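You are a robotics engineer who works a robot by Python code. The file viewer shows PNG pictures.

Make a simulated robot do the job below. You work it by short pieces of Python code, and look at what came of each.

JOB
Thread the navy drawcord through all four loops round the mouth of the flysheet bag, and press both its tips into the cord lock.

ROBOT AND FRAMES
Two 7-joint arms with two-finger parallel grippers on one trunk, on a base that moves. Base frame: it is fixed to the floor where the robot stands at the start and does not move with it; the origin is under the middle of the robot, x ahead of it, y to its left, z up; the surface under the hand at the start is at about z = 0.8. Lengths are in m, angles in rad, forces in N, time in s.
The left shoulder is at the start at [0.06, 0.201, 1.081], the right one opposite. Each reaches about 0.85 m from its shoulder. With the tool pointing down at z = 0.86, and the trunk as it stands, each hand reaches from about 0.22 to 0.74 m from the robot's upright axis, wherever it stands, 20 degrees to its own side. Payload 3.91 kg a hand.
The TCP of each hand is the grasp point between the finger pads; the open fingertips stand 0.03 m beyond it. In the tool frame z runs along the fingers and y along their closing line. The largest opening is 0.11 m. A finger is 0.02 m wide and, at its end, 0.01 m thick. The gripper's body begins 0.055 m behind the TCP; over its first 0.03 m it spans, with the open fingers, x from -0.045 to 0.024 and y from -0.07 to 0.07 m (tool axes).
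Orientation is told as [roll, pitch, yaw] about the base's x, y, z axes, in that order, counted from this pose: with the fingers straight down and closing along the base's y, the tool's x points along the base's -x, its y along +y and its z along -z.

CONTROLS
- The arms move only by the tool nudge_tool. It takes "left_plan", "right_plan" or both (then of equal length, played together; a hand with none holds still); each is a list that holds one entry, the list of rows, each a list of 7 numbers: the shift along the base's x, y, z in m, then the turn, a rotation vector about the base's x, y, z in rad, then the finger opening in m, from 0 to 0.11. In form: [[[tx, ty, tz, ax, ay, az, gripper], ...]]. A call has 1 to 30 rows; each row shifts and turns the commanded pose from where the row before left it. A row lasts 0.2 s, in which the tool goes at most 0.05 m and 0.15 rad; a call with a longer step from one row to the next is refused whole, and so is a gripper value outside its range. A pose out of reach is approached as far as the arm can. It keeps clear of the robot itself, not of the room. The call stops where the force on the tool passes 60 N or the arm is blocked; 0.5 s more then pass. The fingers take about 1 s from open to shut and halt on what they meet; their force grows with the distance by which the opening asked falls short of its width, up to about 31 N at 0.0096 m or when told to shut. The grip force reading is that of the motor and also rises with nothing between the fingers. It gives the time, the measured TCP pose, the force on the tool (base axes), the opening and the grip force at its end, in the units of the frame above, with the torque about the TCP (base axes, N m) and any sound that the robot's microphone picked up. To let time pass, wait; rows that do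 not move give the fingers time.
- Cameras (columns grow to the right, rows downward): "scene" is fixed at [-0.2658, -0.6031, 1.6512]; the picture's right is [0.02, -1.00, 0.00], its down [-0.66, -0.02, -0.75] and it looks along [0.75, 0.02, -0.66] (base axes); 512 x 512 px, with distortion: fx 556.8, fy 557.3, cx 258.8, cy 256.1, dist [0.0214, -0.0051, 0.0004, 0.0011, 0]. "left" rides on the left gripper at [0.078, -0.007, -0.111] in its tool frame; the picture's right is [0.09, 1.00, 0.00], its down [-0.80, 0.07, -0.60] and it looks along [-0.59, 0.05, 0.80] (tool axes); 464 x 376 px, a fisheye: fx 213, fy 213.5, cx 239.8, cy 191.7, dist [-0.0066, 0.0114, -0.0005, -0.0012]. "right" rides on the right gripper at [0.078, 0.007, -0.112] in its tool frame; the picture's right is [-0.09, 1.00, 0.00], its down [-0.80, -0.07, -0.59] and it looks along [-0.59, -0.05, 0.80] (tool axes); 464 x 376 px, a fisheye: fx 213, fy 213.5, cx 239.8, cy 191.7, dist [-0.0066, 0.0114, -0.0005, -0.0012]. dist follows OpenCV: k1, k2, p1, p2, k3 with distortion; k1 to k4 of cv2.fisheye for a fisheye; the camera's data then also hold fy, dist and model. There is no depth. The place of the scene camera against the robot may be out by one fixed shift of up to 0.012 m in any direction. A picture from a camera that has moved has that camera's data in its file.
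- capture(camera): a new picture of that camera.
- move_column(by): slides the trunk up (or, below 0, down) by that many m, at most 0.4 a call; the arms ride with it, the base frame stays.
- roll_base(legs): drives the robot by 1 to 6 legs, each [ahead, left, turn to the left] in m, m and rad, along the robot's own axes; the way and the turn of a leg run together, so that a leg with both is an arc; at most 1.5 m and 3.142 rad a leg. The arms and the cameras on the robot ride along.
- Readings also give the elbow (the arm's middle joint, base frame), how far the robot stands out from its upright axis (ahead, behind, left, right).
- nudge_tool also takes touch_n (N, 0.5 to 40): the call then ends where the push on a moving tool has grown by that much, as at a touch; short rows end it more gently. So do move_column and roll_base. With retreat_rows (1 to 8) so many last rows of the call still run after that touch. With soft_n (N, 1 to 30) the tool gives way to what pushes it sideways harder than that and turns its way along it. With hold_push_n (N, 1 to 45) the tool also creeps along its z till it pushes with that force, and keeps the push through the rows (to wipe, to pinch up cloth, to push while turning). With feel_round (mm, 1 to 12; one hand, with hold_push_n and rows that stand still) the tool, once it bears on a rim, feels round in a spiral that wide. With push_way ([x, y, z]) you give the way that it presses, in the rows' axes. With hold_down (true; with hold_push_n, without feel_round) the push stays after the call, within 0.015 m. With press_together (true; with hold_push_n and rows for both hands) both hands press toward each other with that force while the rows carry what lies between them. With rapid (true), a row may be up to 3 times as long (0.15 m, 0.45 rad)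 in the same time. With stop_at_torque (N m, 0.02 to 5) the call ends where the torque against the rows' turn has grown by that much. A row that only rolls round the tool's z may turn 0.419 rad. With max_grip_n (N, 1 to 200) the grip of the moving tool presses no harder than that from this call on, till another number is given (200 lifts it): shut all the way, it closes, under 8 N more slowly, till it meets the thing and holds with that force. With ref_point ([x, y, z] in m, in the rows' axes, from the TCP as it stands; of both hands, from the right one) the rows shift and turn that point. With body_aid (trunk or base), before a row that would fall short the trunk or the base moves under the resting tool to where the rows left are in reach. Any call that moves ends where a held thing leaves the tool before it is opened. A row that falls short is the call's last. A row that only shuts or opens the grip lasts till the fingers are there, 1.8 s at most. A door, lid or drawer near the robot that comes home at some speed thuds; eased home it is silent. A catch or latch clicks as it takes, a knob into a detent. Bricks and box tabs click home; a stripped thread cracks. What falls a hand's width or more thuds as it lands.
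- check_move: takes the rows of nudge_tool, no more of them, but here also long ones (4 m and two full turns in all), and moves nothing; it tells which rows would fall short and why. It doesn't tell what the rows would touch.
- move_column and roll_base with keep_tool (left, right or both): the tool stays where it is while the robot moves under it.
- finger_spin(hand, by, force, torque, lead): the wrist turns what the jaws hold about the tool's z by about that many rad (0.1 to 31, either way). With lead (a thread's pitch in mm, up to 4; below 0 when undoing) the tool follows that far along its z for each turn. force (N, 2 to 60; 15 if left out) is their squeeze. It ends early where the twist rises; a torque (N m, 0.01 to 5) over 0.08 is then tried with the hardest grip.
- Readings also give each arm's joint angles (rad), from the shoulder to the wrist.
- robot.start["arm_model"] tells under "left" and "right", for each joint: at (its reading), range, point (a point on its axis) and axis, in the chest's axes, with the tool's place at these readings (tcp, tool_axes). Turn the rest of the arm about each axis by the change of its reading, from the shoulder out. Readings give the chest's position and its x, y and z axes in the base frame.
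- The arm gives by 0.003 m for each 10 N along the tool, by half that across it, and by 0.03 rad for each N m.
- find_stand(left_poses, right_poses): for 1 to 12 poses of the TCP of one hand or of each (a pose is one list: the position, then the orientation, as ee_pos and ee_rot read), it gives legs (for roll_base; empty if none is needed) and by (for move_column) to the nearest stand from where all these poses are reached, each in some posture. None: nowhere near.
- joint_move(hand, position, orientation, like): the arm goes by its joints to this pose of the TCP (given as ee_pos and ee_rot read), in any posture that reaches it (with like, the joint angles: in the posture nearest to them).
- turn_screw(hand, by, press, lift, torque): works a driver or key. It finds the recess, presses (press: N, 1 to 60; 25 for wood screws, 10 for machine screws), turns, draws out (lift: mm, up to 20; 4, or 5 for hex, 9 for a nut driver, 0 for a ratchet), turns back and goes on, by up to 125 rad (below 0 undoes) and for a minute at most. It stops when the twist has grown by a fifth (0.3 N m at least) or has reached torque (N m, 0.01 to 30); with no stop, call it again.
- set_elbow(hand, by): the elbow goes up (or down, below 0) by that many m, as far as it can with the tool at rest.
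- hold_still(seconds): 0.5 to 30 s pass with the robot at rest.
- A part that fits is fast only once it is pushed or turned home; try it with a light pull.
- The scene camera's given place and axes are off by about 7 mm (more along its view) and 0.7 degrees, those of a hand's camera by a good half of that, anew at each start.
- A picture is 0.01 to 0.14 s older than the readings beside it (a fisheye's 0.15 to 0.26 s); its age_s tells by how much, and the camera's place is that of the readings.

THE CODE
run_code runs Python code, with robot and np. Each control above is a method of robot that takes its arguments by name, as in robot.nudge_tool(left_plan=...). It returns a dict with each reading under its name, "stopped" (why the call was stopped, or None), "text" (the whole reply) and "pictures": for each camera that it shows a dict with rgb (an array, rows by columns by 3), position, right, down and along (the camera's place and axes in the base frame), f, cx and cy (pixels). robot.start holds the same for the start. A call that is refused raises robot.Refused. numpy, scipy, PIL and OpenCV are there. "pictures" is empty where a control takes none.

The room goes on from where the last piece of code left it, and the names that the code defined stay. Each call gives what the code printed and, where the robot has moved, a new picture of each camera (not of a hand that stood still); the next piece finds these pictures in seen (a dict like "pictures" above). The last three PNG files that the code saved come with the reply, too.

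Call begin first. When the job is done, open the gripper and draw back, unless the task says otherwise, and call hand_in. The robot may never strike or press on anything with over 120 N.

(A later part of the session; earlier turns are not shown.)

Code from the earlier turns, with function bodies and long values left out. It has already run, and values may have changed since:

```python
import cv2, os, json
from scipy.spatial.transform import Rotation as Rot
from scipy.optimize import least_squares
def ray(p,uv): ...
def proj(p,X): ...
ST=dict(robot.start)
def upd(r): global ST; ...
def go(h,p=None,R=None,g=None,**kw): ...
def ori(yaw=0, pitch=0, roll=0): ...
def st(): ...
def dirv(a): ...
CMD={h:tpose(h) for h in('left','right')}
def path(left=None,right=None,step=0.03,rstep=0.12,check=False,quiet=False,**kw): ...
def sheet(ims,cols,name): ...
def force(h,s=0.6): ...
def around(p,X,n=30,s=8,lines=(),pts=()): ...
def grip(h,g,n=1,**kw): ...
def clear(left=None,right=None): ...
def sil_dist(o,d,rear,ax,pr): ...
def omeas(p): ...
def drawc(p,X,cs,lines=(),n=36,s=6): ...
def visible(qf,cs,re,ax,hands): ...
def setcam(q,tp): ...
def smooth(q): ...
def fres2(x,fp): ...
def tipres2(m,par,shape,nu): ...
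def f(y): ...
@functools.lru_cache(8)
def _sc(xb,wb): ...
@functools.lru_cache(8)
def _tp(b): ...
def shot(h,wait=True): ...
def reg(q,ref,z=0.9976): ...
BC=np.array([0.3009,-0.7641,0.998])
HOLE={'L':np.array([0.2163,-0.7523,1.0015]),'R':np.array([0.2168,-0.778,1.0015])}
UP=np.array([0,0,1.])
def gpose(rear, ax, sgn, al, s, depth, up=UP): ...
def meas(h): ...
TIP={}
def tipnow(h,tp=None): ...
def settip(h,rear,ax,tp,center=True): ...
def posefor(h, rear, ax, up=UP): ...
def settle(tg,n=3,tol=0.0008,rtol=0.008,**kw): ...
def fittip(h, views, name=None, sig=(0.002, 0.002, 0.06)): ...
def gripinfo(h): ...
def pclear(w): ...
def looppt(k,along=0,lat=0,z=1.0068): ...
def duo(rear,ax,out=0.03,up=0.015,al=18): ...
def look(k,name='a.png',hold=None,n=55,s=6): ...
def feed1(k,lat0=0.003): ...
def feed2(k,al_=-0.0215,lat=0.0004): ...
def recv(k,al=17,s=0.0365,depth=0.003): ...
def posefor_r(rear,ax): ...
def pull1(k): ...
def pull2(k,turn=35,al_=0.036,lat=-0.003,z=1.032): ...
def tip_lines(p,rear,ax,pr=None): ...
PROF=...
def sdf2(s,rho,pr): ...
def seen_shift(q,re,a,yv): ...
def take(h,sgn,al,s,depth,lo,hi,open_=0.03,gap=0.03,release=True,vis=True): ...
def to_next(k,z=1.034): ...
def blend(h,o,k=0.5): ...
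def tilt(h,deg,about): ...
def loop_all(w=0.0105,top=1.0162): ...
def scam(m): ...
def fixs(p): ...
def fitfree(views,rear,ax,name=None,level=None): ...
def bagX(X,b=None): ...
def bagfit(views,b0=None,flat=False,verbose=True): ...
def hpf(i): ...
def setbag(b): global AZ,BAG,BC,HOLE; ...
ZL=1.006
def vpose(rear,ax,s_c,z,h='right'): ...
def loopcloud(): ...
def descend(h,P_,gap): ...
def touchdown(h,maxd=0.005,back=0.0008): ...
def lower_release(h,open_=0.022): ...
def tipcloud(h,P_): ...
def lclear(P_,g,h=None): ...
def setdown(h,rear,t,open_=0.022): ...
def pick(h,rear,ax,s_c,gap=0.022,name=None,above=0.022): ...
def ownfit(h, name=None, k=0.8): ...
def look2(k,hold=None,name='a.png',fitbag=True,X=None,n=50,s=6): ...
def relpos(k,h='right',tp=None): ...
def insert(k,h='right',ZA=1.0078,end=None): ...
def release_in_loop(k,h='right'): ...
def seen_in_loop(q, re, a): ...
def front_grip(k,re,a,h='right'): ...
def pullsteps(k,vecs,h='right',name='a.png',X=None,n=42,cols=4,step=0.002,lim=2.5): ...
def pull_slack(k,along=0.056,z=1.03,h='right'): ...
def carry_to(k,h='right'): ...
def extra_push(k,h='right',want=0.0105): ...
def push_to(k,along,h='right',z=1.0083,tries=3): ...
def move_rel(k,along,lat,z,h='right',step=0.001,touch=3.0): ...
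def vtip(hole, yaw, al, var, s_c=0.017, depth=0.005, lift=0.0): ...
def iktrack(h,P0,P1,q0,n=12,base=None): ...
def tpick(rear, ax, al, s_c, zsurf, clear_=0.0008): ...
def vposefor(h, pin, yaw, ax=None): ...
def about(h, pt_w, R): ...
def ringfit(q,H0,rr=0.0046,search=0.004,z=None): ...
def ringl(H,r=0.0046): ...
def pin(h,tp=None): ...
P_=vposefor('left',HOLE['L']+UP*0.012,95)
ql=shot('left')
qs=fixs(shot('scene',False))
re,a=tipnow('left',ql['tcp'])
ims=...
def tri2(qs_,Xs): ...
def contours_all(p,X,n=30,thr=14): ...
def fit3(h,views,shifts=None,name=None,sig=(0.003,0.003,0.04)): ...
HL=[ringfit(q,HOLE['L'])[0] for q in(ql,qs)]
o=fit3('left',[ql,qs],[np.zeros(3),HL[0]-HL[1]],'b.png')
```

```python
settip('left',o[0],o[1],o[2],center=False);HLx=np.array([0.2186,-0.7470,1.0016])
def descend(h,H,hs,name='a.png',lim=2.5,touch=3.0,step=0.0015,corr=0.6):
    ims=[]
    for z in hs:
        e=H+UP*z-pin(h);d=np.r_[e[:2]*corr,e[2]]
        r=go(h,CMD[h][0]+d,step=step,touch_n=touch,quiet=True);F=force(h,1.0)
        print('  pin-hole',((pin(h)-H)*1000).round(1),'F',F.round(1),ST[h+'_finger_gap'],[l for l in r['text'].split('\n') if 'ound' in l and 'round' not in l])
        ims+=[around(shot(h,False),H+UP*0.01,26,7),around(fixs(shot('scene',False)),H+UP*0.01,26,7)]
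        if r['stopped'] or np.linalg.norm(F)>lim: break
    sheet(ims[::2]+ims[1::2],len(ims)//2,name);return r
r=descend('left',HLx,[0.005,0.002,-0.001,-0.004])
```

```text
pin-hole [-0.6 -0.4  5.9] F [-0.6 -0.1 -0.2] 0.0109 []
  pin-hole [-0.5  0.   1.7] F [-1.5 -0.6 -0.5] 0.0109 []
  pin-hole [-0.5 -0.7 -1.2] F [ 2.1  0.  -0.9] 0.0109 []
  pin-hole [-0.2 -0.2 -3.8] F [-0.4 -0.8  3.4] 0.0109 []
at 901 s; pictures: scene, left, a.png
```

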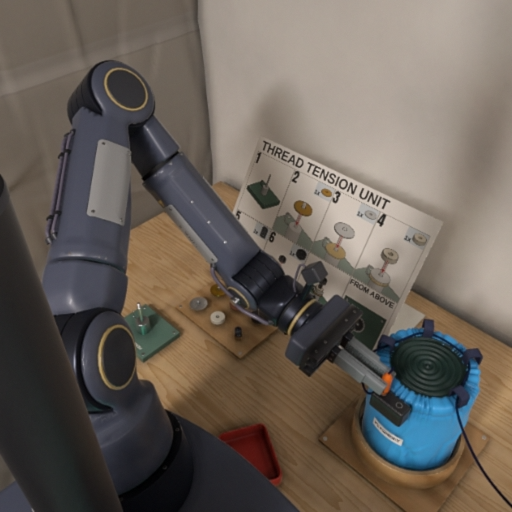

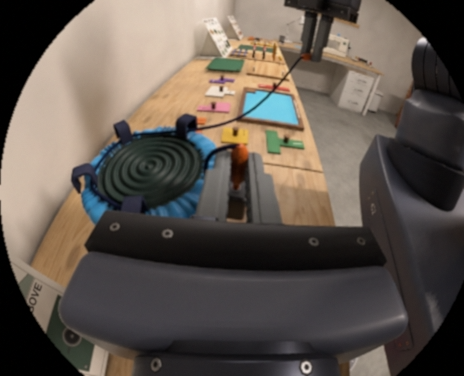

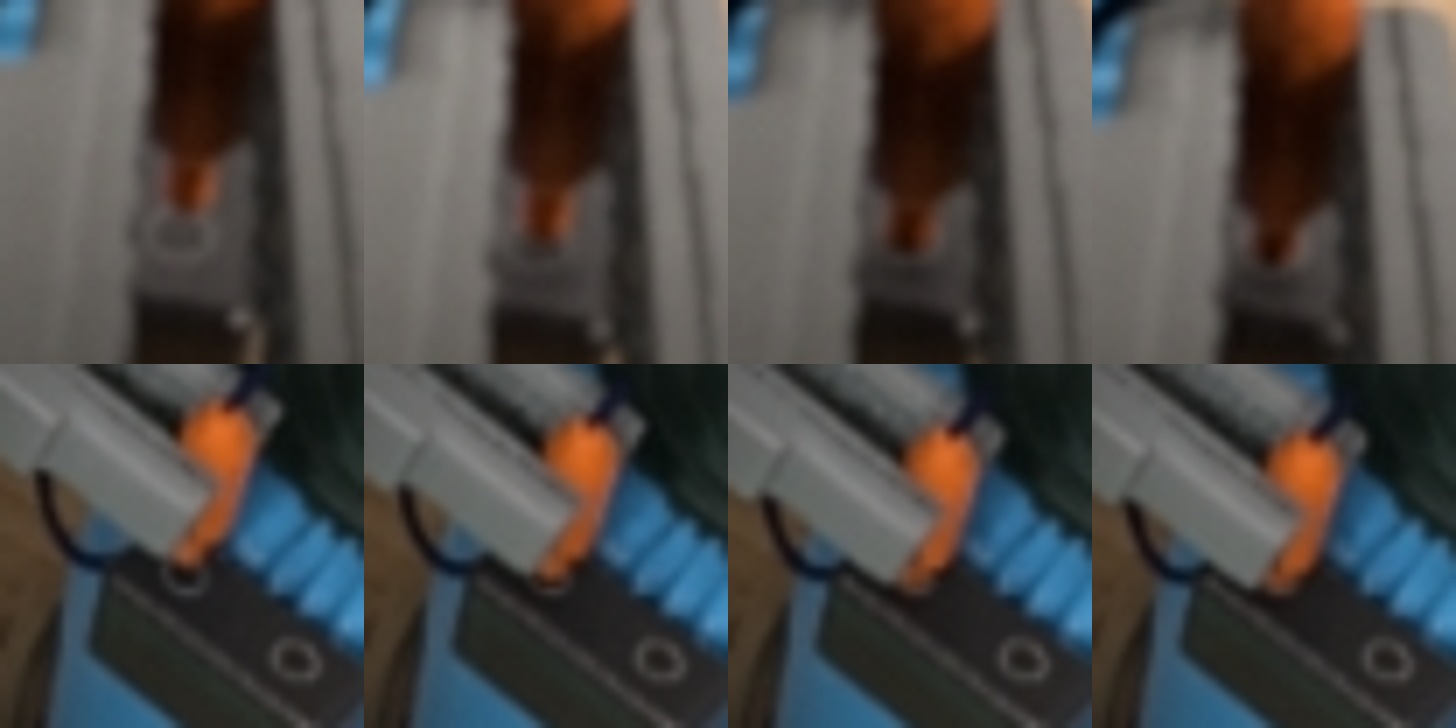

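```python
def snd(r): return [l for l in r['text'].split('\n') if any(w in l.lower() for w in('sound','click','heard','thud','microphone'))]
def press(h,H,n,dz=0.0015,lim=14,other=None,name='a.png'):
    ims=[]
    for i in range(n):
        r=go(h,CMD[h][0]-UP*dz,step=0.0008,quiet=True);s1=snd(r);F=force(h,0.8);qs=fixs(shot('scene',False))
        o=ringfit(qs,HOLE[other])[0]-HOLE[other] if other else np.zeros(3)
        print('  pin-hole',((pin(h)-H)*1000).round(1),'F',F.round(1),ST[h+'_finger_gap'],'other ring',(o[:2]*1000).round(1),s1,snd(ST))
        ims+=[around(shot(h,False),H+UP*0.01,26,6),around(qs,H+UP*0.01,26,6)]
        if r['stopped'] or np.linalg.norm(F)>lim or s1 or snd(ST): break
    sheet(ims[::2]+ims[1::2],len(ims)//2,name);return r
print(ringfit(qs,HOLE['R'])[0]-HOLE['R'])
r=press('left',HLx,3,other='R',lim=10)
```

```text
[0.0009 0.0006 0.    ]
  pin-hole [-1.  -0.5 -3.8] F [-0.  -0.3  3.9] 0.0109 other ring [0.9 0.6] [] []
  pin-hole [ 0.1 -0.4 -6.4] F [-0.  -1.3  2.5] 0.0109 other ring [0.9 0.6] [] []
  pin-hole [-0.4 -0.1 -7.7] F [-0.3  1.2  3.9] 0.0109 other ring [0.9 0.6] [] []
at 905 s; pictures: scene, left, a.png
```

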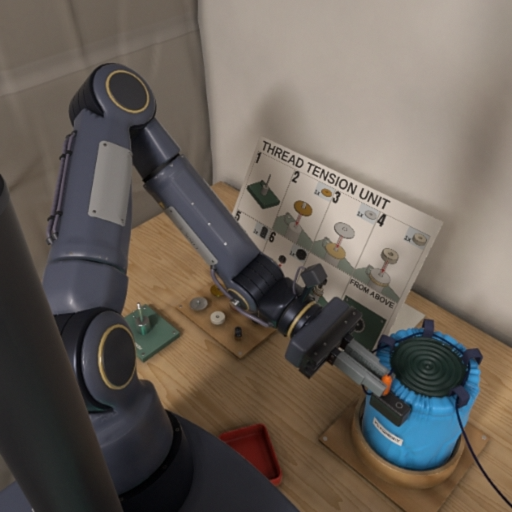

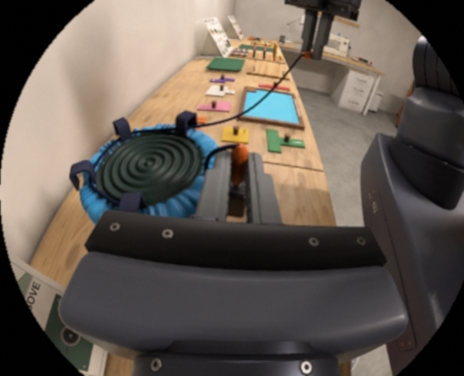

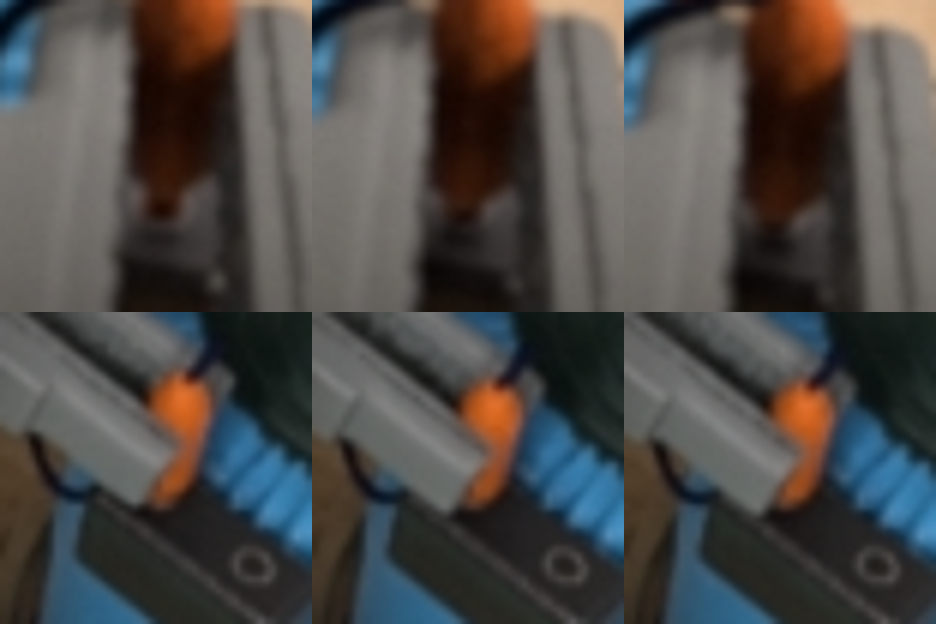

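```python
r=press('left',HLx,5,dz=0.0013,other='R',lim=9);print(r['text'])
```

```text
pin-hole [-0.4 -0.5 -8.6] F [0.5 0.6 5.8] 0.0109 other ring [0.9 0.6] [] []
  pin-hole [ 0.2  0.2 -9.3] F [-0.2 -0.9  7. ] 0.0109 other ring [0.9 0.6] [] []
  pin-hole [-1.5  0.  -9.9] F [-1.6  1.7 10.9] 0.0109 other ring [0.9 0.6] [] []
time_s: 908.1
left_ee_pos: [0.2048, -0.7353, 1.0229]
left_ee_rot: [0.008, 1.371, 0.911]
left_wrist_force: [0.8, 2.3, 10.6]
left_moment: [-0.14, 0.16, -0.04]
left_finger_gap: 0.0109
left_grasp_force: 31.3
left_joint angles: [0.581, 0.911, 0.555, 2.203, 1.246, 0.623, 0.232]
left_elbow: [0.4298, -0.3865, 1.2903]
right_ee_pos: [-0.0529, -0.8819, 1.0915]
right_ee_rot: [0.006, 0.002, 0.116]
right_wrist_force: [0.4, 0.7, 0.6]
right_moment: [-0.01, 0.0, 0.01]
right_finger_gap: 0.0107
right_grasp_force: 30.5
right_joint angles: [-0.332, -0.157, -0.394, 2.265, -0.473, 1.054, -0.693]
right_elbow: [-0.2822, -0.7353, 1.4513]
left joints allow a turn about the tool's z of: [5.411, -2.793]
trunk travel left (down, up): [-0.588, 0.002]
robot x, y, heading: [-0.0599, -0.4858, -0.759]
stands out: [0.414, 0.287, 0.487, 0.399]
chest position: [-0.0582, -0.4893, 1.1431]
chest axes: [[0.7242, -0.6896, -0.0007], [0.6896, 0.7242, -0.0001], [0.0006, -0.0004, 1.0]]
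at 909 s; pictures: scene, a.png
```

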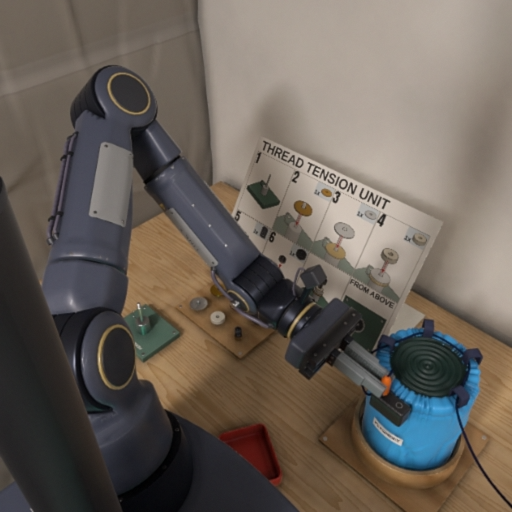

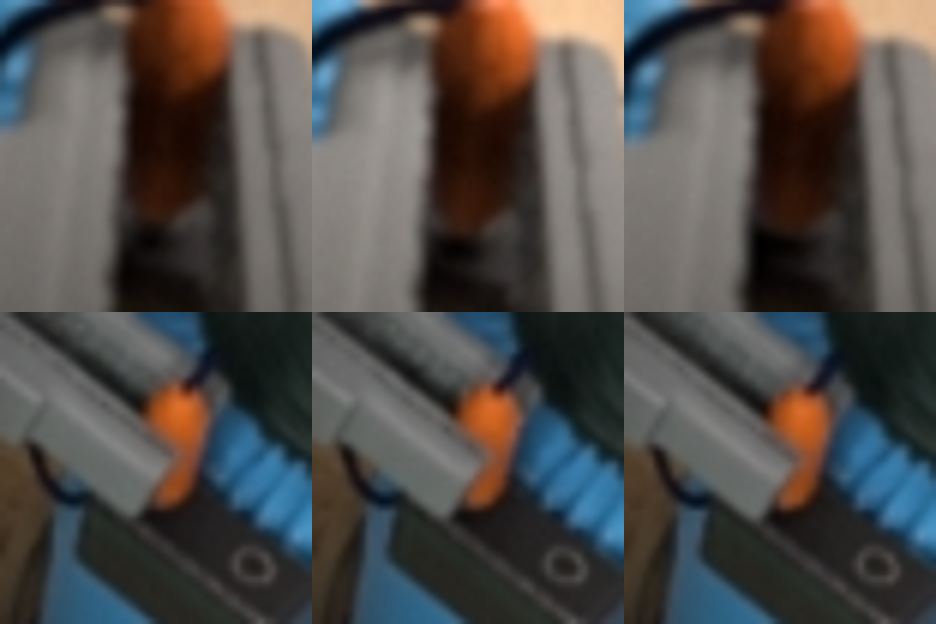

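```python
r=press('left',HLx,5,dz=0.001,other='R',lim=18);print([l for l in r['text'].split('\n') if 'joint' not in l][:8])
```

```text
pin-hole [  0.2   0.1 -13.3] F [-1.4  1.5  8.5] 0.0109 other ring [0.9 0.6] ['heard: snap'] []
['time_s: 909.6', 'left_ee_pos: [0.2057, -0.7367, 1.0194]', 'left_ee_rot: [0.01, 1.368, 0.909]', 'left_wrist_force: [-0.1, 2.3, 7.6]', 'left_moment: [-0.1, 0.13, -0.03]', 'left_finger_gap: 0.0109', 'left_grasp_force: 31.5', 'left_elbow: [0.4301, -0.3858, 1.2858]']
at 910 s; pictures: scene, a.png
```

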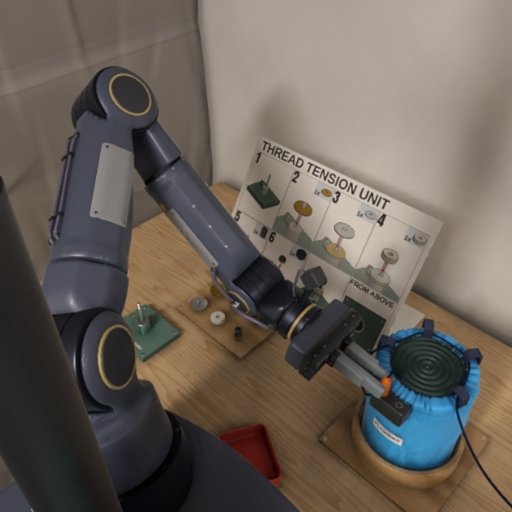

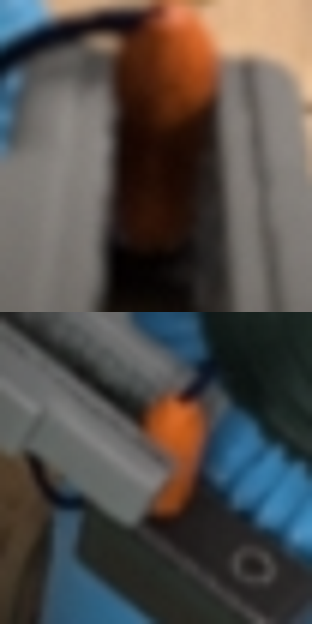

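```python
ims=[]
for i in range(7):
    r=go('left',CMD['left'][0]+UP*0.001,step=0.0008,quiet=True);F=force('left',0.8);qs=fixs(shot('scene',False));o=ringfit(qs,HOLE['R'])[0]-HOLE['R']
    print('  pin-hole',((pin('left')-HLx)*1000).round(1),'F',F.round(1),'other ring',(o[:2]*1000).round(1),snd(r),snd(ST));ims.append(around(qs,HLx+UP*0.01,26,5))
    if F[2]<-4 or np.linalg.norm(o[:2]-[0.0009,0.0006])>0.001 or snd(r): break
sheet(ims,len(ims),'a.png')
```

```text
pin-hole [  0.3   0.1 -13.3] F [-1.  -1.5  5.3] other ring [0.9 0.6] [] []
  pin-hole [ -0.8   0.  -13.3] F [-2.6 -0.6 -0.3] other ring [1.  0.6] [] []
  pin-hole [ -0.8   0.  -13.2] F [-2.5 -1.3 -1.9] other ring [1.  0.7] [] []
  pin-hole [  0.2  -0.2 -11.7] F [-2.  -0.5 -3.6] other ring [2.  0.9] [] []
at 916 s; pictures: scene, a.png
```

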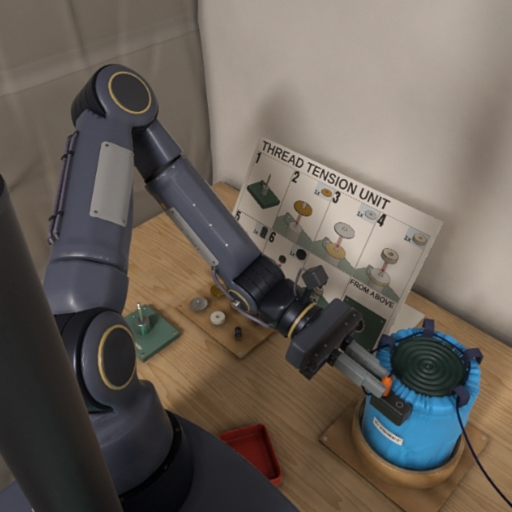

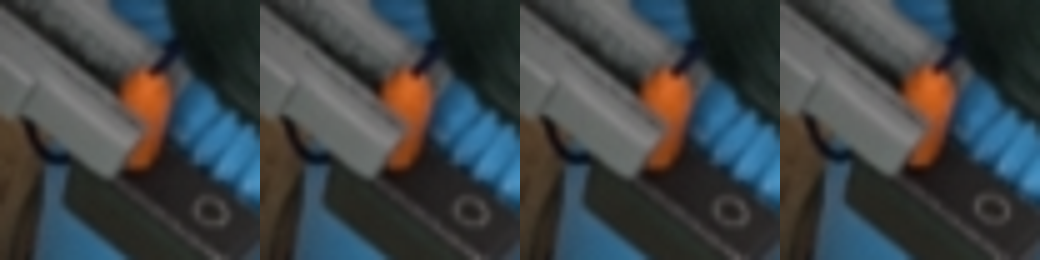

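```python
r=go('left',CMD['left'][0]-UP*0.0028,step=0.0008,quiet=True);F=force('left',0.8);print(((pin('left')-HLx)*1000).round(1),F.round(1),snd(r))
r=grip('left',0.021,3);print(force('left').round(1),snd(r))
zt=CMD['left'][1][:,2];ims=[]
for d in(0.012,0.015,0.03):
    r=go('left',CMD['left'][0]-zt*d,step=0.003,touch_n=3,quiet=True);print(force('left').round(1),snd(r))
    ims+=[around(shot('left',False),HLx+UP*0.015,45,5),around(fixs(shot('scene',False)),HLx+UP*0.015,45,5)]
    if r['stopped']: break
sheet(ims[::2]+ims[1::2],len(ims)//2,'a.png')
```

```text
[ -0.5  -0.2 -13. ] [-2.6 -0.8  2. ] []
left gap 0.0207 grip 0.1 F [-0.1491 -0.2789 -0.6   ] None
[-0.3  0.1 -0.5] []
[-0.1  0.   0.3] []
[-0.3  0.4 -0.7] []
[-0.3  0.2  0.7] []
at 927 s; pictures: scene, left, a.png
```

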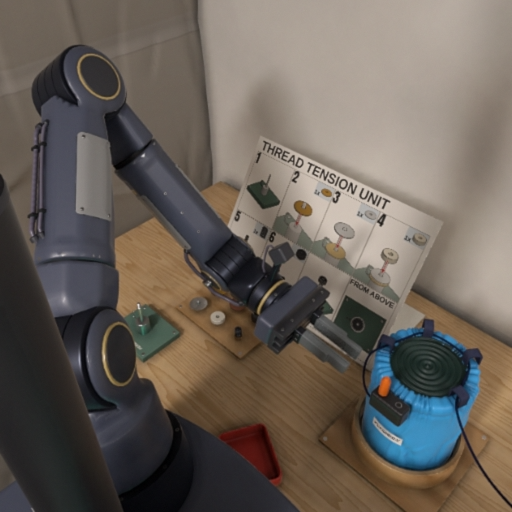

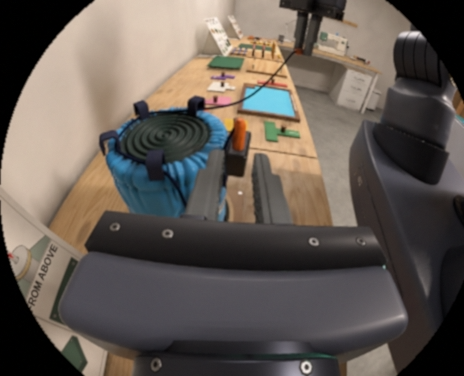

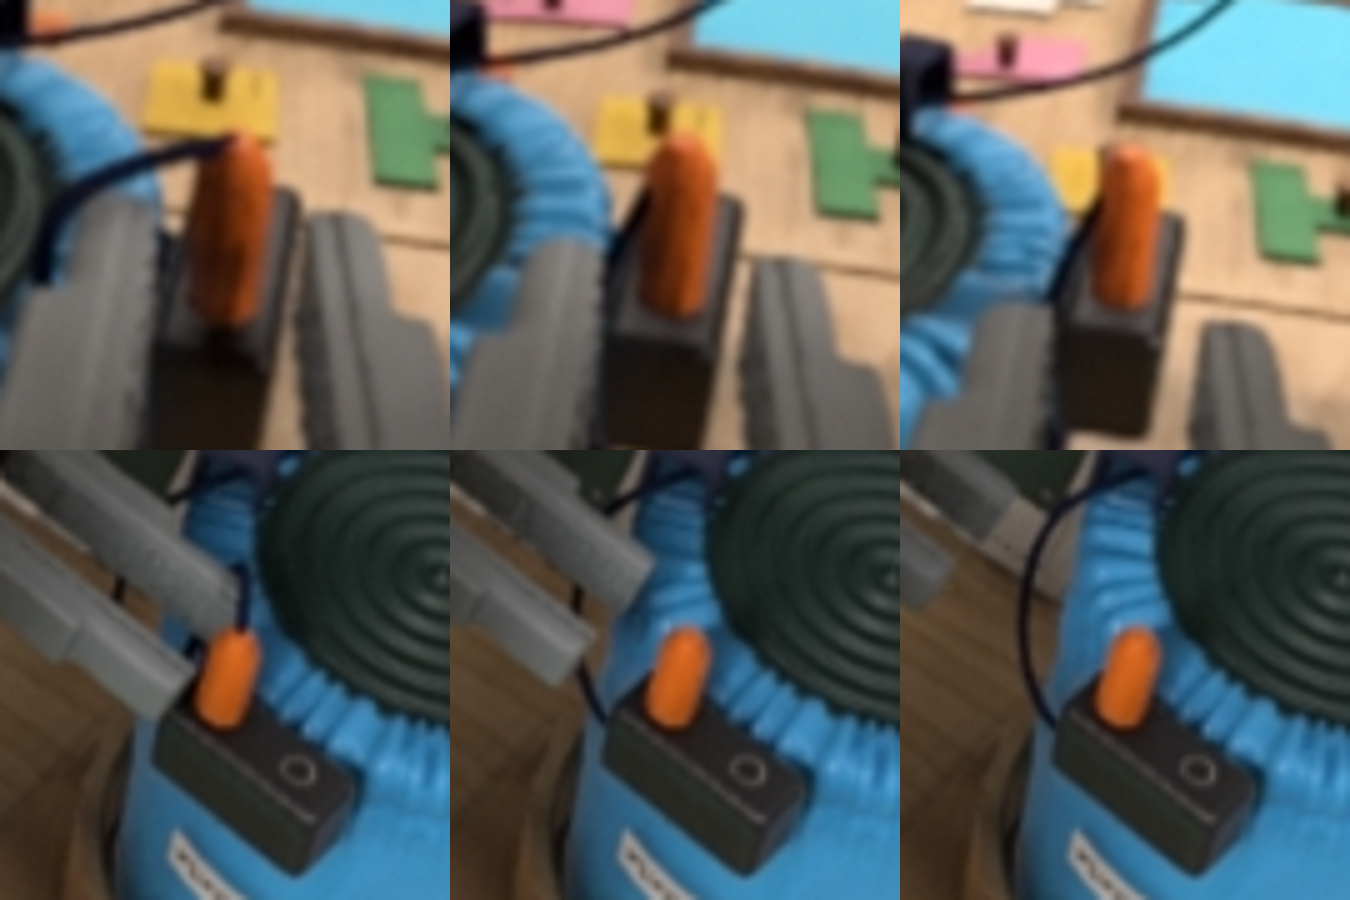

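```python
qr=np.array(ST['right_joint angles']);P0=CMD['right']
def chain(h,Ws,q,P0,base=None,show=True):
    for w in Ws:
        q,e,pts=iktrack(h,P0,w[:2],q,base=base);P0=w[:2]
        if show: print('  ',q.round(2),round(e,4),'elbow',pts[3].round(2),'wrist',pts[5].round(2))
    return q
for th in(-20,0,90):
    print('theta',th);rr=BC*[1,1,0]+[0,0,ZL]-dirv(th)*0.024
    ym=(50+(th+180 if th<45 else th-180))/2
    chain('right',[(np.array([0.22,-0.86,1.09]),ori(ym,0)),posefor('right',rr,dirv(th))],qr,P0)
print('insert')
for yaw in(-70,-80,-90,-100,-110):
    P=vtip(HOLE['R'],yaw,12,1);q=chain('right',[(np.array([0.29,-0.77,1.05]),ori(0,-12)),(np.array([0.24,-0.85,1.09]),ori(yaw,20))],qr,P0,show=False)
    print(yaw);chain('right',[P],q,(np.array([0.24,-0.85,1.09]),ori(yaw,20)))
```

```text
theta -20
   [-0.51  0.28 -0.18  2.01 -0.33  1.   -1.3 ] 0.0 elbow [-0.01 -0.99  1.46] wrist [ 0.22 -0.86  1.3 ]
   [-0.4   0.7   0.04  1.69 -0.42  0.95 -2.08] 0.0 elbow [ 0.11 -0.93  1.41] wrist [ 0.31 -0.77  1.23]
theta 0
   [-0.5   0.28 -0.18  2.01 -0.33  1.   -1.48] 0.0 elbow [-0.01 -0.99  1.46] wrist [ 0.22 -0.86  1.3 ]
   [-0.38  0.7   0.07  1.68 -0.45  0.96 -2.41] 0.0 elbow [ 0.11 -0.94  1.41] wrist [ 0.31 -0.76  1.23]
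theta 90
   [-0.55  0.28 -0.23  2.01 -0.32  1.    0.86] 0.0 elbow [-0.01 -0.99  1.46] wrist [ 0.22 -0.86  1.3 ]
   [-0.73  0.74 -0.42  1.69 -0.05  0.9   2.01] 0.0 elbow [ 0.08 -0.87  1.43] wrist [ 0.3  -0.76  1.23]
insert
-70
   [ 0.11  0.84 -0.13  1.85  0.88  1.39  0.47] 0.0 elbow [ 0.16 -1.03  1.35] wrist [ 0.29 -0.98  1.07]
-80
   [ 0.14  0.78 -0.14  1.98  1.02  1.29  0.39] 0.0 elbow [ 0.15 -1.04  1.36] wrist [ 0.26 -0.99  1.07]
-90
   [ 0.17  0.74 -0.15  2.11  1.18  1.21  0.28] 0.0 elbow [ 0.14 -1.04  1.36] wrist [ 0.22 -0.99  1.07]
-100
   [ 0.18  0.71 -0.17  2.23  1.38  1.15  0.14] 0.0 elbow [ 0.13 -1.05  1.37] wrist [ 0.18 -0.99  1.07]
-110
   [ 0.17  0.71 -0.19  2.36  1.62  1.15 -0.03] 0.0 elbow [ 0.13 -1.05  1.37] wrist [ 0.14 -0.98  1.07]
at 927 s; pictures: none, as the robot has not moved
```

```python
r=go('left',np.array([0.225,-0.605,1.075]),ori(98,78),step=0.01,touch_n=4,quiet=True);grip('left',0.1,2)
th=8;rr=BC*[1,1,0]+[0,0,ZL]-dirv(th)*0.026;print(rr)
WA=[(*posefor('right',np.array([0.19,-0.90,1.07]),dirv(270)),None),(*posefor('right',np.array([0.215,-0.845,1.07]),dirv(320)),None),(*posefor('right',np.array([0.245,-0.81,1.06]),dirv(th)),None),(*posefor('right',rr+UP*0.03,dirv(th)),None)]
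r=path(right=WA,check=True);print(clear(right=WA),[pclear(w) for w in WA],[lclear(w[:2],0.012) for w in WA])
```

```text
left gap 0.0999 grip 0.0 F [-1.0622 -0.0416  0.5   ] None
[ 0.2769 -0.7683  1.006 ]
every row is in reach
[np.float64(0.249), np.float64(0.179), np.float64(0.119), np.float64(0.075)] [np.float64(0.348), np.float64(0.275), np.float64(0.209), np.float64(0.154)] [np.float64(0.1172), np.float64(0.0554), np.float64(0.0366), np.float64(0.0336)]
at 932 s; pictures: scene, left
```

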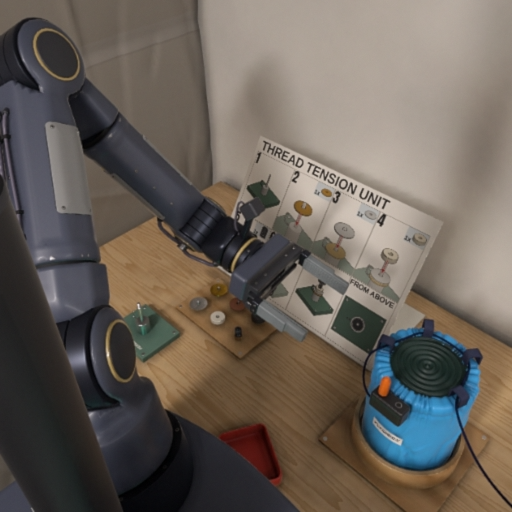

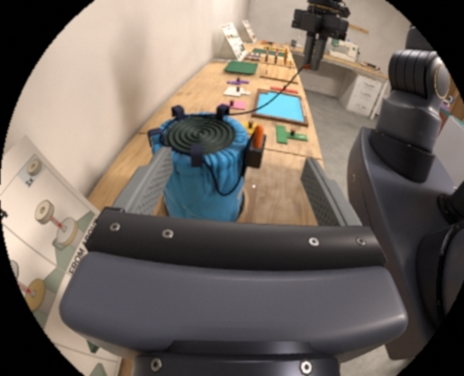

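```python
r=path(right=WA[:2],step=0.008,rstep=0.07,quiet=True);print(force('right').round(1))
r=path(right=WA[2:],step=0.005,rstep=0.06,touch_n=4,quiet=True);print(force('right').round(1));st()
V=[shot('right'),shot('left',False),fixs(shot('scene',False))]
sheet([around(q,rr+UP*0.01,60,5,tip_lines(q,*tipnow('right',V[0]['tcp']))) for q in V],3,'a.png')
```

```text
[ 0.2  0.8 -0.4]
[ 0.3 -0.7 -0.2]
left [ 0.2259 -0.6031  1.0705] [-0.8 78.2 97.2] F [-0.1, 0.4, -0.2] gap 0.0999 0.0 q [0.756, 0.569, 0.414, 2.164, 0.97, 1.002, 0.522]
right [ 0.3035 -0.7661  1.0617] [  -0.2    0.1 -172.1] F [-0.3, -0.7, -0.2] gap 0.0108 31.2 q [-0.443, 0.639, 0.021, 1.67, -0.38, 1.026, -2.592]
base [-0.1486 -0.7229 -0.001 ] t 944.9 trunk [-0.588, 0.002]
at 945 s; pictures: scene, right, a.png
```

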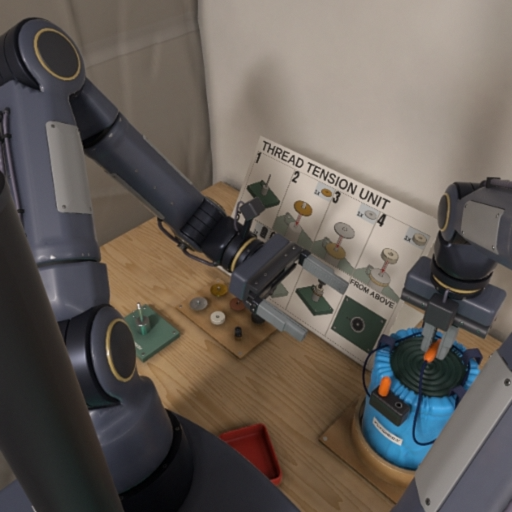

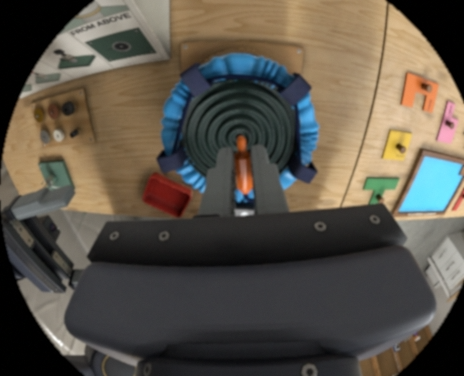

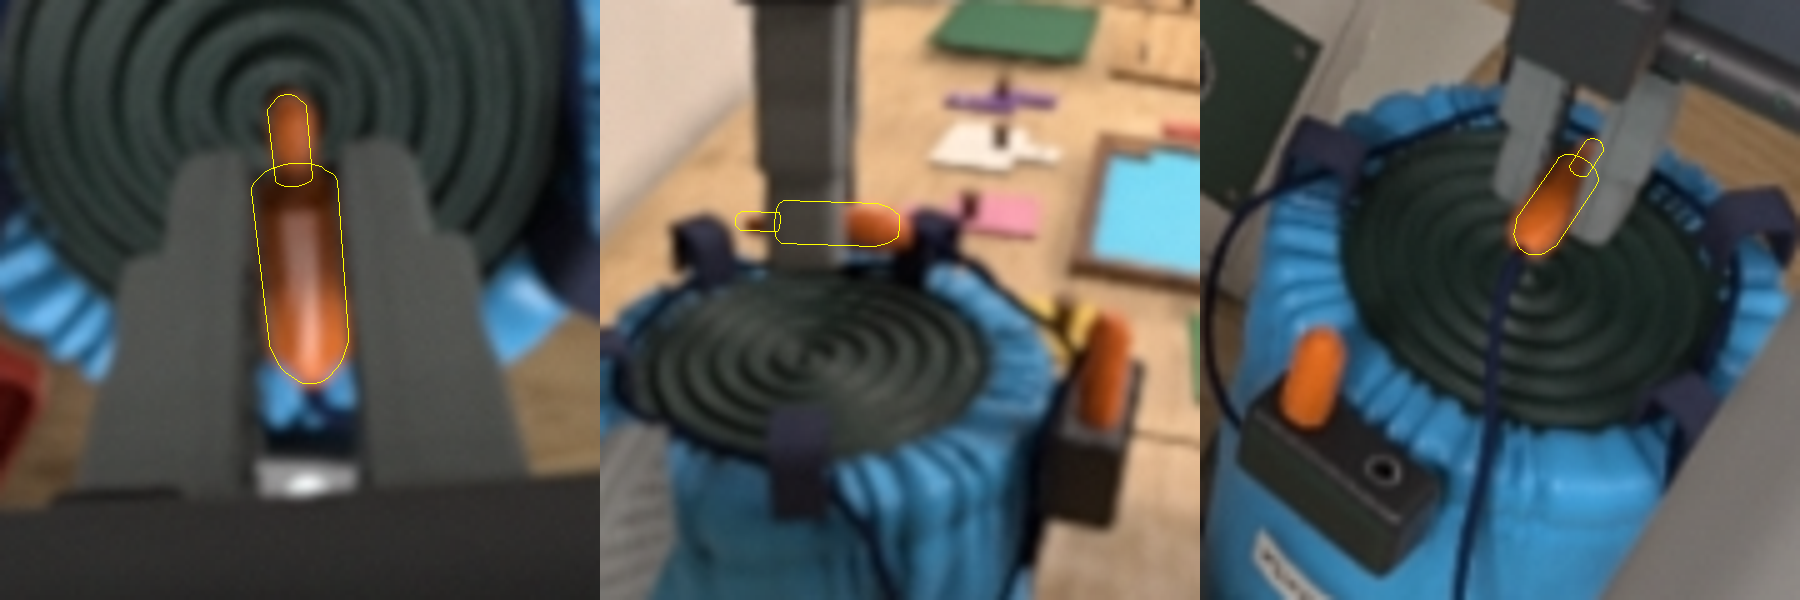

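```python
P_=posefor('right',rr,dirv(th))
r=go('right',P_[0]+UP*0.006,P_[1],step=0.004,touch_n=3,quiet=True)
for i in range(6):
    r=go('right',CMD['right'][0]-UP*0.0015,step=0.0015,touch_n=3,quiet=True);F=force('right',0.6);re,a=tipnow('right');print(re.round(4),F.round(1))
    if F[2]>1.3 or r['stopped'] or re[2]<ZL+0.0005: break
rA,aA=tipnow('right');grip('right',0.022,3);upd(robot.hold_still(seconds=1.0))
V=[shot('right'),shot('left',False),fixs(shot('scene',False))]
sheet([around(q,rr+UP*0.01,60,5,tip_lines(q,rA,aA)) for q in V],3,'a.png')
```

```text
[ 0.2778 -0.7704  1.0138] [ 1.1 -0.2 -1.3]
[ 0.2773 -0.7705  1.0118] [ 0.1 -0.1  0.3]
[ 0.2767 -0.771   1.0106] [-0.6 -0.1 -0.1]
[ 0.2779 -0.7702  1.0087] [ 0.7 -1.  -1.2]
[ 0.277  -0.7701  1.008 ] [-0.9 -0.4  0.4]
STOPPED stopped in row 2 (right hand): the force on the tool changed by as much as was asked; the commanded pose now lies on the row's line, as far along as the tool got []
[ 0.2772 -0.7704  1.0056] [ 0.3 -0.6  1.9]
right gap 0.0219 grip 0.2 F [-0.5732 -0.2672  0.    ] None
at 958 s; pictures: scene, right, a.png
```

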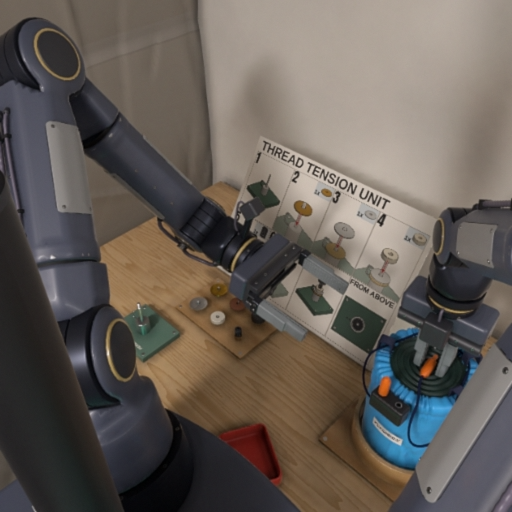

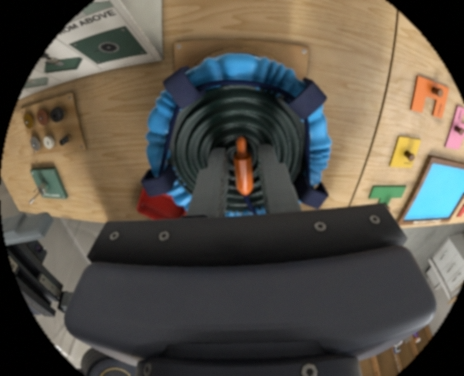

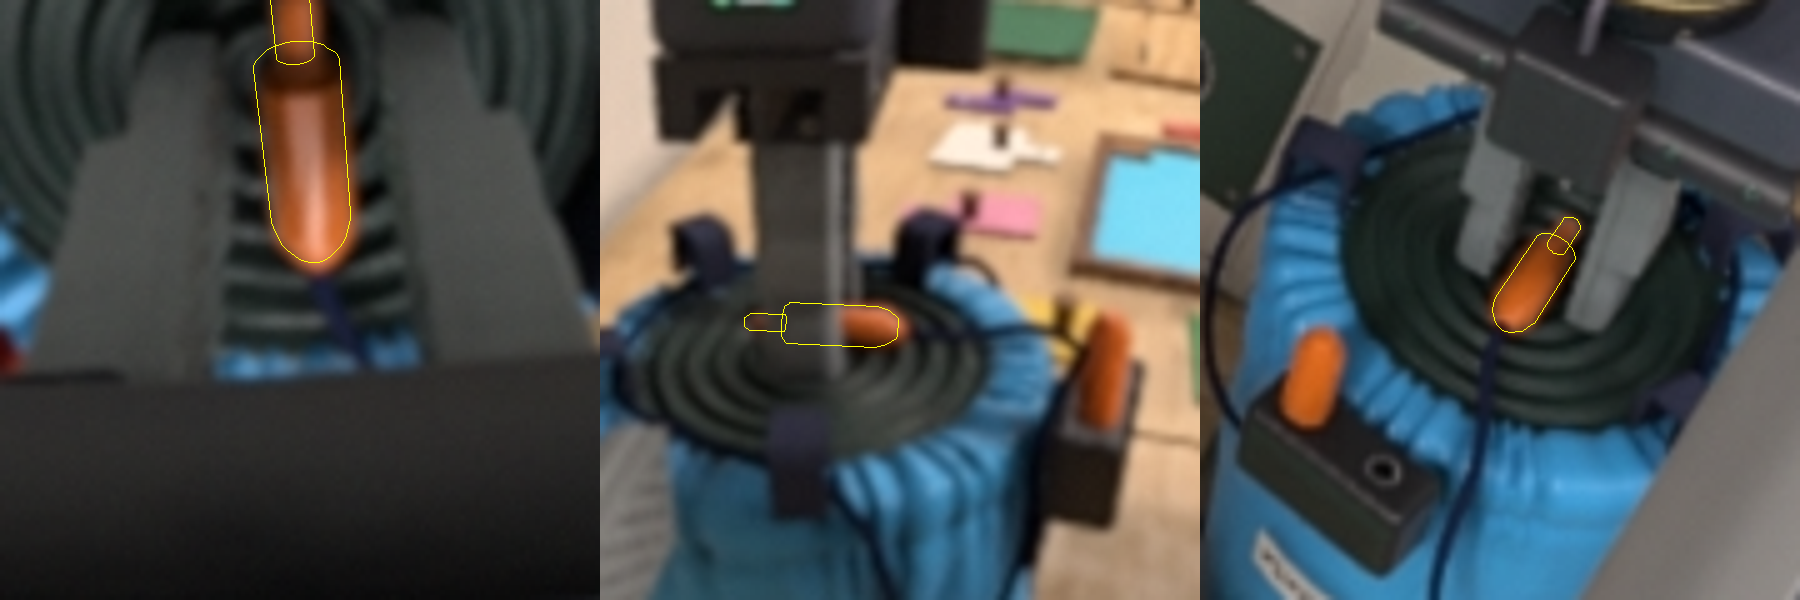

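```python
r=go('right',CMD['right'][0]+UP*0.035,step=0.004,touch_n=3,quiet=True)
rA[2]=ZL;aA=dirv(np.degrees(np.arctan2(aA[1],aA[0])));P_=tpick(rA,aA,12,0.0185,1.000);p=P_[0]+UP*0.035
WA=[(p,ori(130,0),None),(p,ori(70,-5),None),(p,P_[1],0.026)]
r=path(right=WA,check=True);print(clear(right=WA+[(P_[0],P_[1])]),lclear(P_,0.026))
if 'every row' in r['text']:
    r=path(right=WA,step=0.01,rstep=0.1,quiet=True);st()
    V=[shot('right'),shot('left',False),fixs(shot('scene',False))]
    rA,aA=fitfree(V[:1],rA,aA,None,level=ZL);fitfree(V,rA,aA,'a.png')
```

```text
every row is in reach
[np.float64(0.076), np.float64(0.103), np.float64(0.081), np.float64(0.068)] 0.0114
left [ 0.2258 -0.6029  1.0705] [-0.8 78.2 97.2] F [-0.6, -0.1, 0.2] gap 0.0999 0.0 q [0.756, 0.571, 0.414, 2.162, 0.97, 1.0, 0.522]
right [ 0.2915 -0.7683  1.064 ] [  0.3 -12.2   8.2] F [-0.3, 0.2, 0.3] gap 0.0258 0.0 q [-1.091, 0.665, -0.791, 1.88, 0.136, 0.691, 0.15]
base [-0.1486 -0.7229 -0.001 ] t 968.0 trunk [-0.589, 0.001]
rear [ 0.275 -0.771  1.006] yaw 7.3 pitch -0.1 pin end [ 0.3212 -0.765   1.0059]
rear [ 0.2752 -0.7709  1.0057] yaw 7.3 pitch -0.8 pin end [ 0.3214 -0.765   1.0051]
at 968 s; pictures: scene, right, a.png
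```

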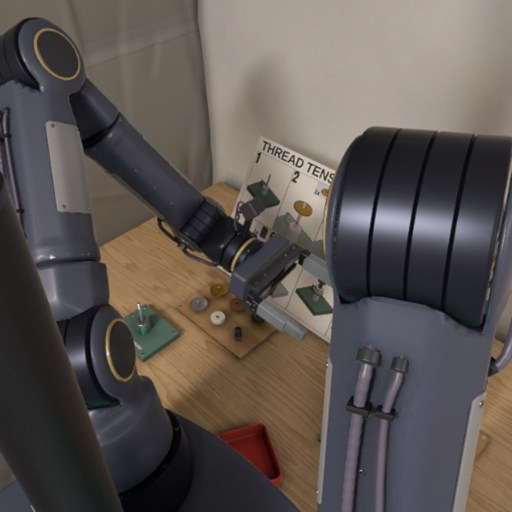

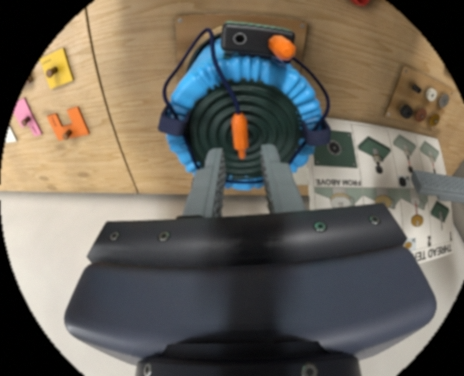

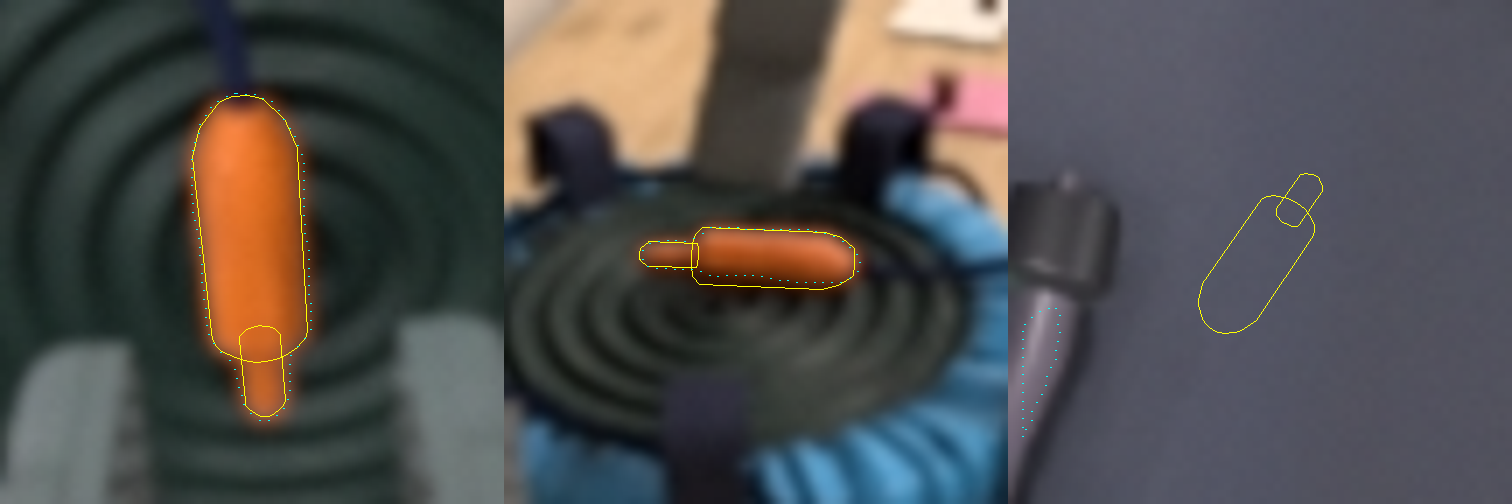

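```python
oR=ringfit(V[0],HOLE['R']);print('hole R from right cam',((oR[0]-HOLE['R'])*1000).round(1),oR[1]);bagfit(V[:1],flat=True)
h='right';P_=tpick(rA,aA,12,0.0178,1.000)
r=go(h,P_[0]+UP*0.007,P_[1],0.026,step=0.004,touch_n=3,quiet=True);settle({h:(P_[0]+UP*0.006,P_[1])},n=2,touch_n=3)
for i in range(7):
    r=go(h,CMD[h][0]-UP*0.0015,step=0.0015,touch_n=3,quiet=True);F=force(h,0.6);p=meas(h)[0];print(((p-P_[0])*1000).round(1),F.round(1))
    if F[2]>1.5 or r['stopped'] or p[2]<P_[0][2]-0.0015: break
r=go(h,CMD[h][0]+UP*0.0008,quiet=True)
q=shot(h);rA,aA=fitfree([q],rA,aA,None,level=ZL)
grip(h,0.0,2);print(force(h))
if 0.0098<ST[h+'_finger_gap']<0.0122: settip(h,rA,aA,meas(h));gripinfo(h)
V=[shot('right'),shot('left',False)]
sheet([around(q,rA+aA*.022,40,7,tip_lines(q,*tipnow(h,V[0]['tcp']))) for q in V],2,'a.png')
```

```text
hole R from right cam [0.  0.5 0. ] 25.0
bag d mm [ 2.   0.5 -0. ] rot deg [-0.    0.   -3.37] n [4198]
  settled right 1 [-0.4  0.5  0.3] 0.33
[-0.3  0.6  5. ] [-0.5  0.4  0.2]
[ 0.5 -0.   1.8] [-0.1 -0.8 -0.5]
[-0.2  0.   0.6] [0.4 0.2 0.4]
[ 0.5  1.4 -0.7] [-0.5 -0.3 -0.6]
STOPPED stopped in row 2 (right hand): the force on the tool changed by as much as was asked; the commanded pose now lies on the row's line, as far along as the tool got []
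[ 0.9  1.5 -0.8] [0.4 0.6 0.8]
rear [ 0.2756 -0.771   1.006 ] yaw 7.4 pitch -0.1 pin end [ 0.3218 -0.765   1.0059]
right gap 0.0108 grip 31.0 F [1.5095 0.8782 1.1   ] None
[1.2036 0.0378 2.1   ]
right corners (s, height above axis) mm [(np.float64(28.9), np.float64(-2.3)), (np.float64(9.3), np.float64(-6.6))]
at 981 s; pictures: scene, right, a.png
```

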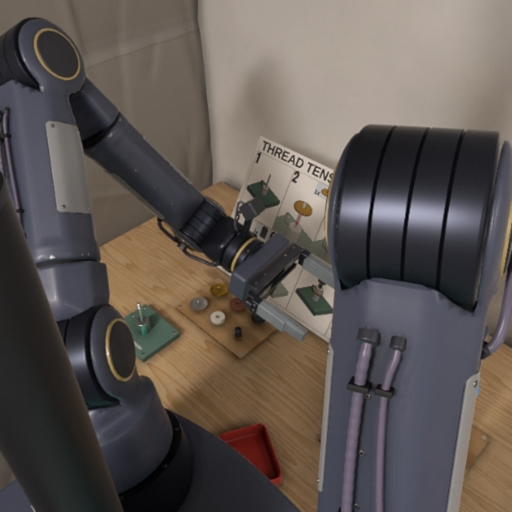

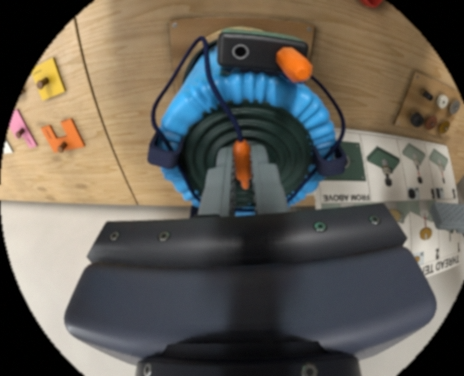

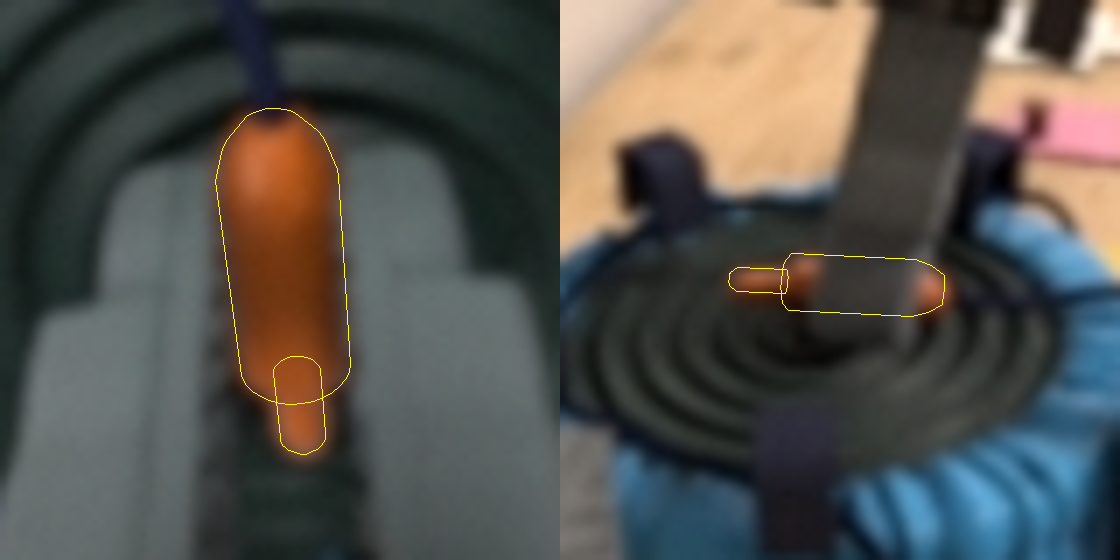

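```python
HRx=np.array([0.2180,-0.7731,1.0016])
PR=vposefor('right',HRx+UP*0.015,-92);print(PR[0],PR[1][:,2],PR[1][:,0])
Rx=Rot.from_rotvec(np.array([1,0,0])*np.radians(15)).as_matrix()
Rr2=Rx@Rot.from_rotvec(PR[1][:,2]*np.radians(65)).as_matrix()@PR[1];Ru=Rx@PR[1];print(Rr2[:,2],Rr2@TIP['right'][1])
p0,R0_=CMD['right']
WA=[(p0+UP*0.04,R0_,None),(*about('right',(0.24,-0.815,1.07),ori(-25,-8)),None),(*about('right',(0.20,-0.865,1.08),ori(-92,10)),None),(*about('right',(0.20,-0.865,1.09),Rr2),None),
    (*about('right',(0.205,-0.84,1.09),Rr2),None),(*about('right',(0.205,-0.83,1.085),Ru),None),(*about('right',(0.21,-0.81,1.08),PR[1]),None)]
r=path(right=WA+[(*PR,None)],check=True);print(clear(right=WA+[PR]),[lclear(w[:2],0.012) for w in WA+[PR]])
q=chain('right',WA+[PR],np.array(ST['right_joint angles']),CMD['right'])
```

```text
[ 0.2171 -0.798   1.0505] [ 0.0341  0.9767 -0.2119] [0.0074 0.2118 0.9773]
[0.0341 0.9983 0.0481] [-0.881   0.2614 -0.3943]
every row is in reach
[np.float64(0.07), np.float64(0.096), np.float64(0.141), np.float64(0.209), np.float64(0.186), np.float64(0.177), np.float64(0.16), np.float64(0.127)] [np.float64(0.0344), np.float64(0.0494), np.float64(0.087), np.float64(0.0936), np.float64(0.0815), np.float64(0.0585), np.float64(0.0534), np.float64(0.0333)]
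   [-1.11  0.65 -0.8   1.87  0.12  0.72  0.18] 0.0 elbow [ 0.   -0.84  1.46] wrist [ 0.25 -0.77  1.27]
   [-1.29  0.62 -1.09  1.94  0.14  0.89  0.62] 0.0001 elbow [-0.03 -0.84  1.47] wrist [ 0.23 -0.81  1.3 ]
   [-1.38  0.53 -1.5   2.09  0.42  1.02  1.28] 0.0 elbow [-0.06 -0.87  1.47] wrist [ 0.2  -0.92  1.3 ]
   [-0.09  0.83 -0.87  2.12  1.16  1.98  1.21] 0.0 elbow [ 0.16 -0.98  1.36] wrist [ 0.18 -1.09  1.07]
   [-0.15  0.84 -0.84  2.14  1.23  1.94  1.22] 0.0 elbow [ 0.16 -0.97  1.37] wrist [ 0.18 -1.07  1.07]
   [-0.06  0.84 -0.68  2.1   1.25  1.83  0.13] 0.0001 elbow [ 0.16 -0.99  1.36] wrist [ 0.2  -1.06  1.06]
   [-0.26  0.7  -0.79  2.14  1.25  1.6   0.26] 0.0001 elbow [ 0.12 -0.96  1.4 ] wrist [ 0.2  -1.04  1.11]
   [-0.3   0.78 -0.71  2.15  1.37  1.54  0.24] 0.0 elbow [ 0.14 -0.94  1.39] wrist [ 0.21 -1.    1.09]
at 981 s; pictures: scene
```

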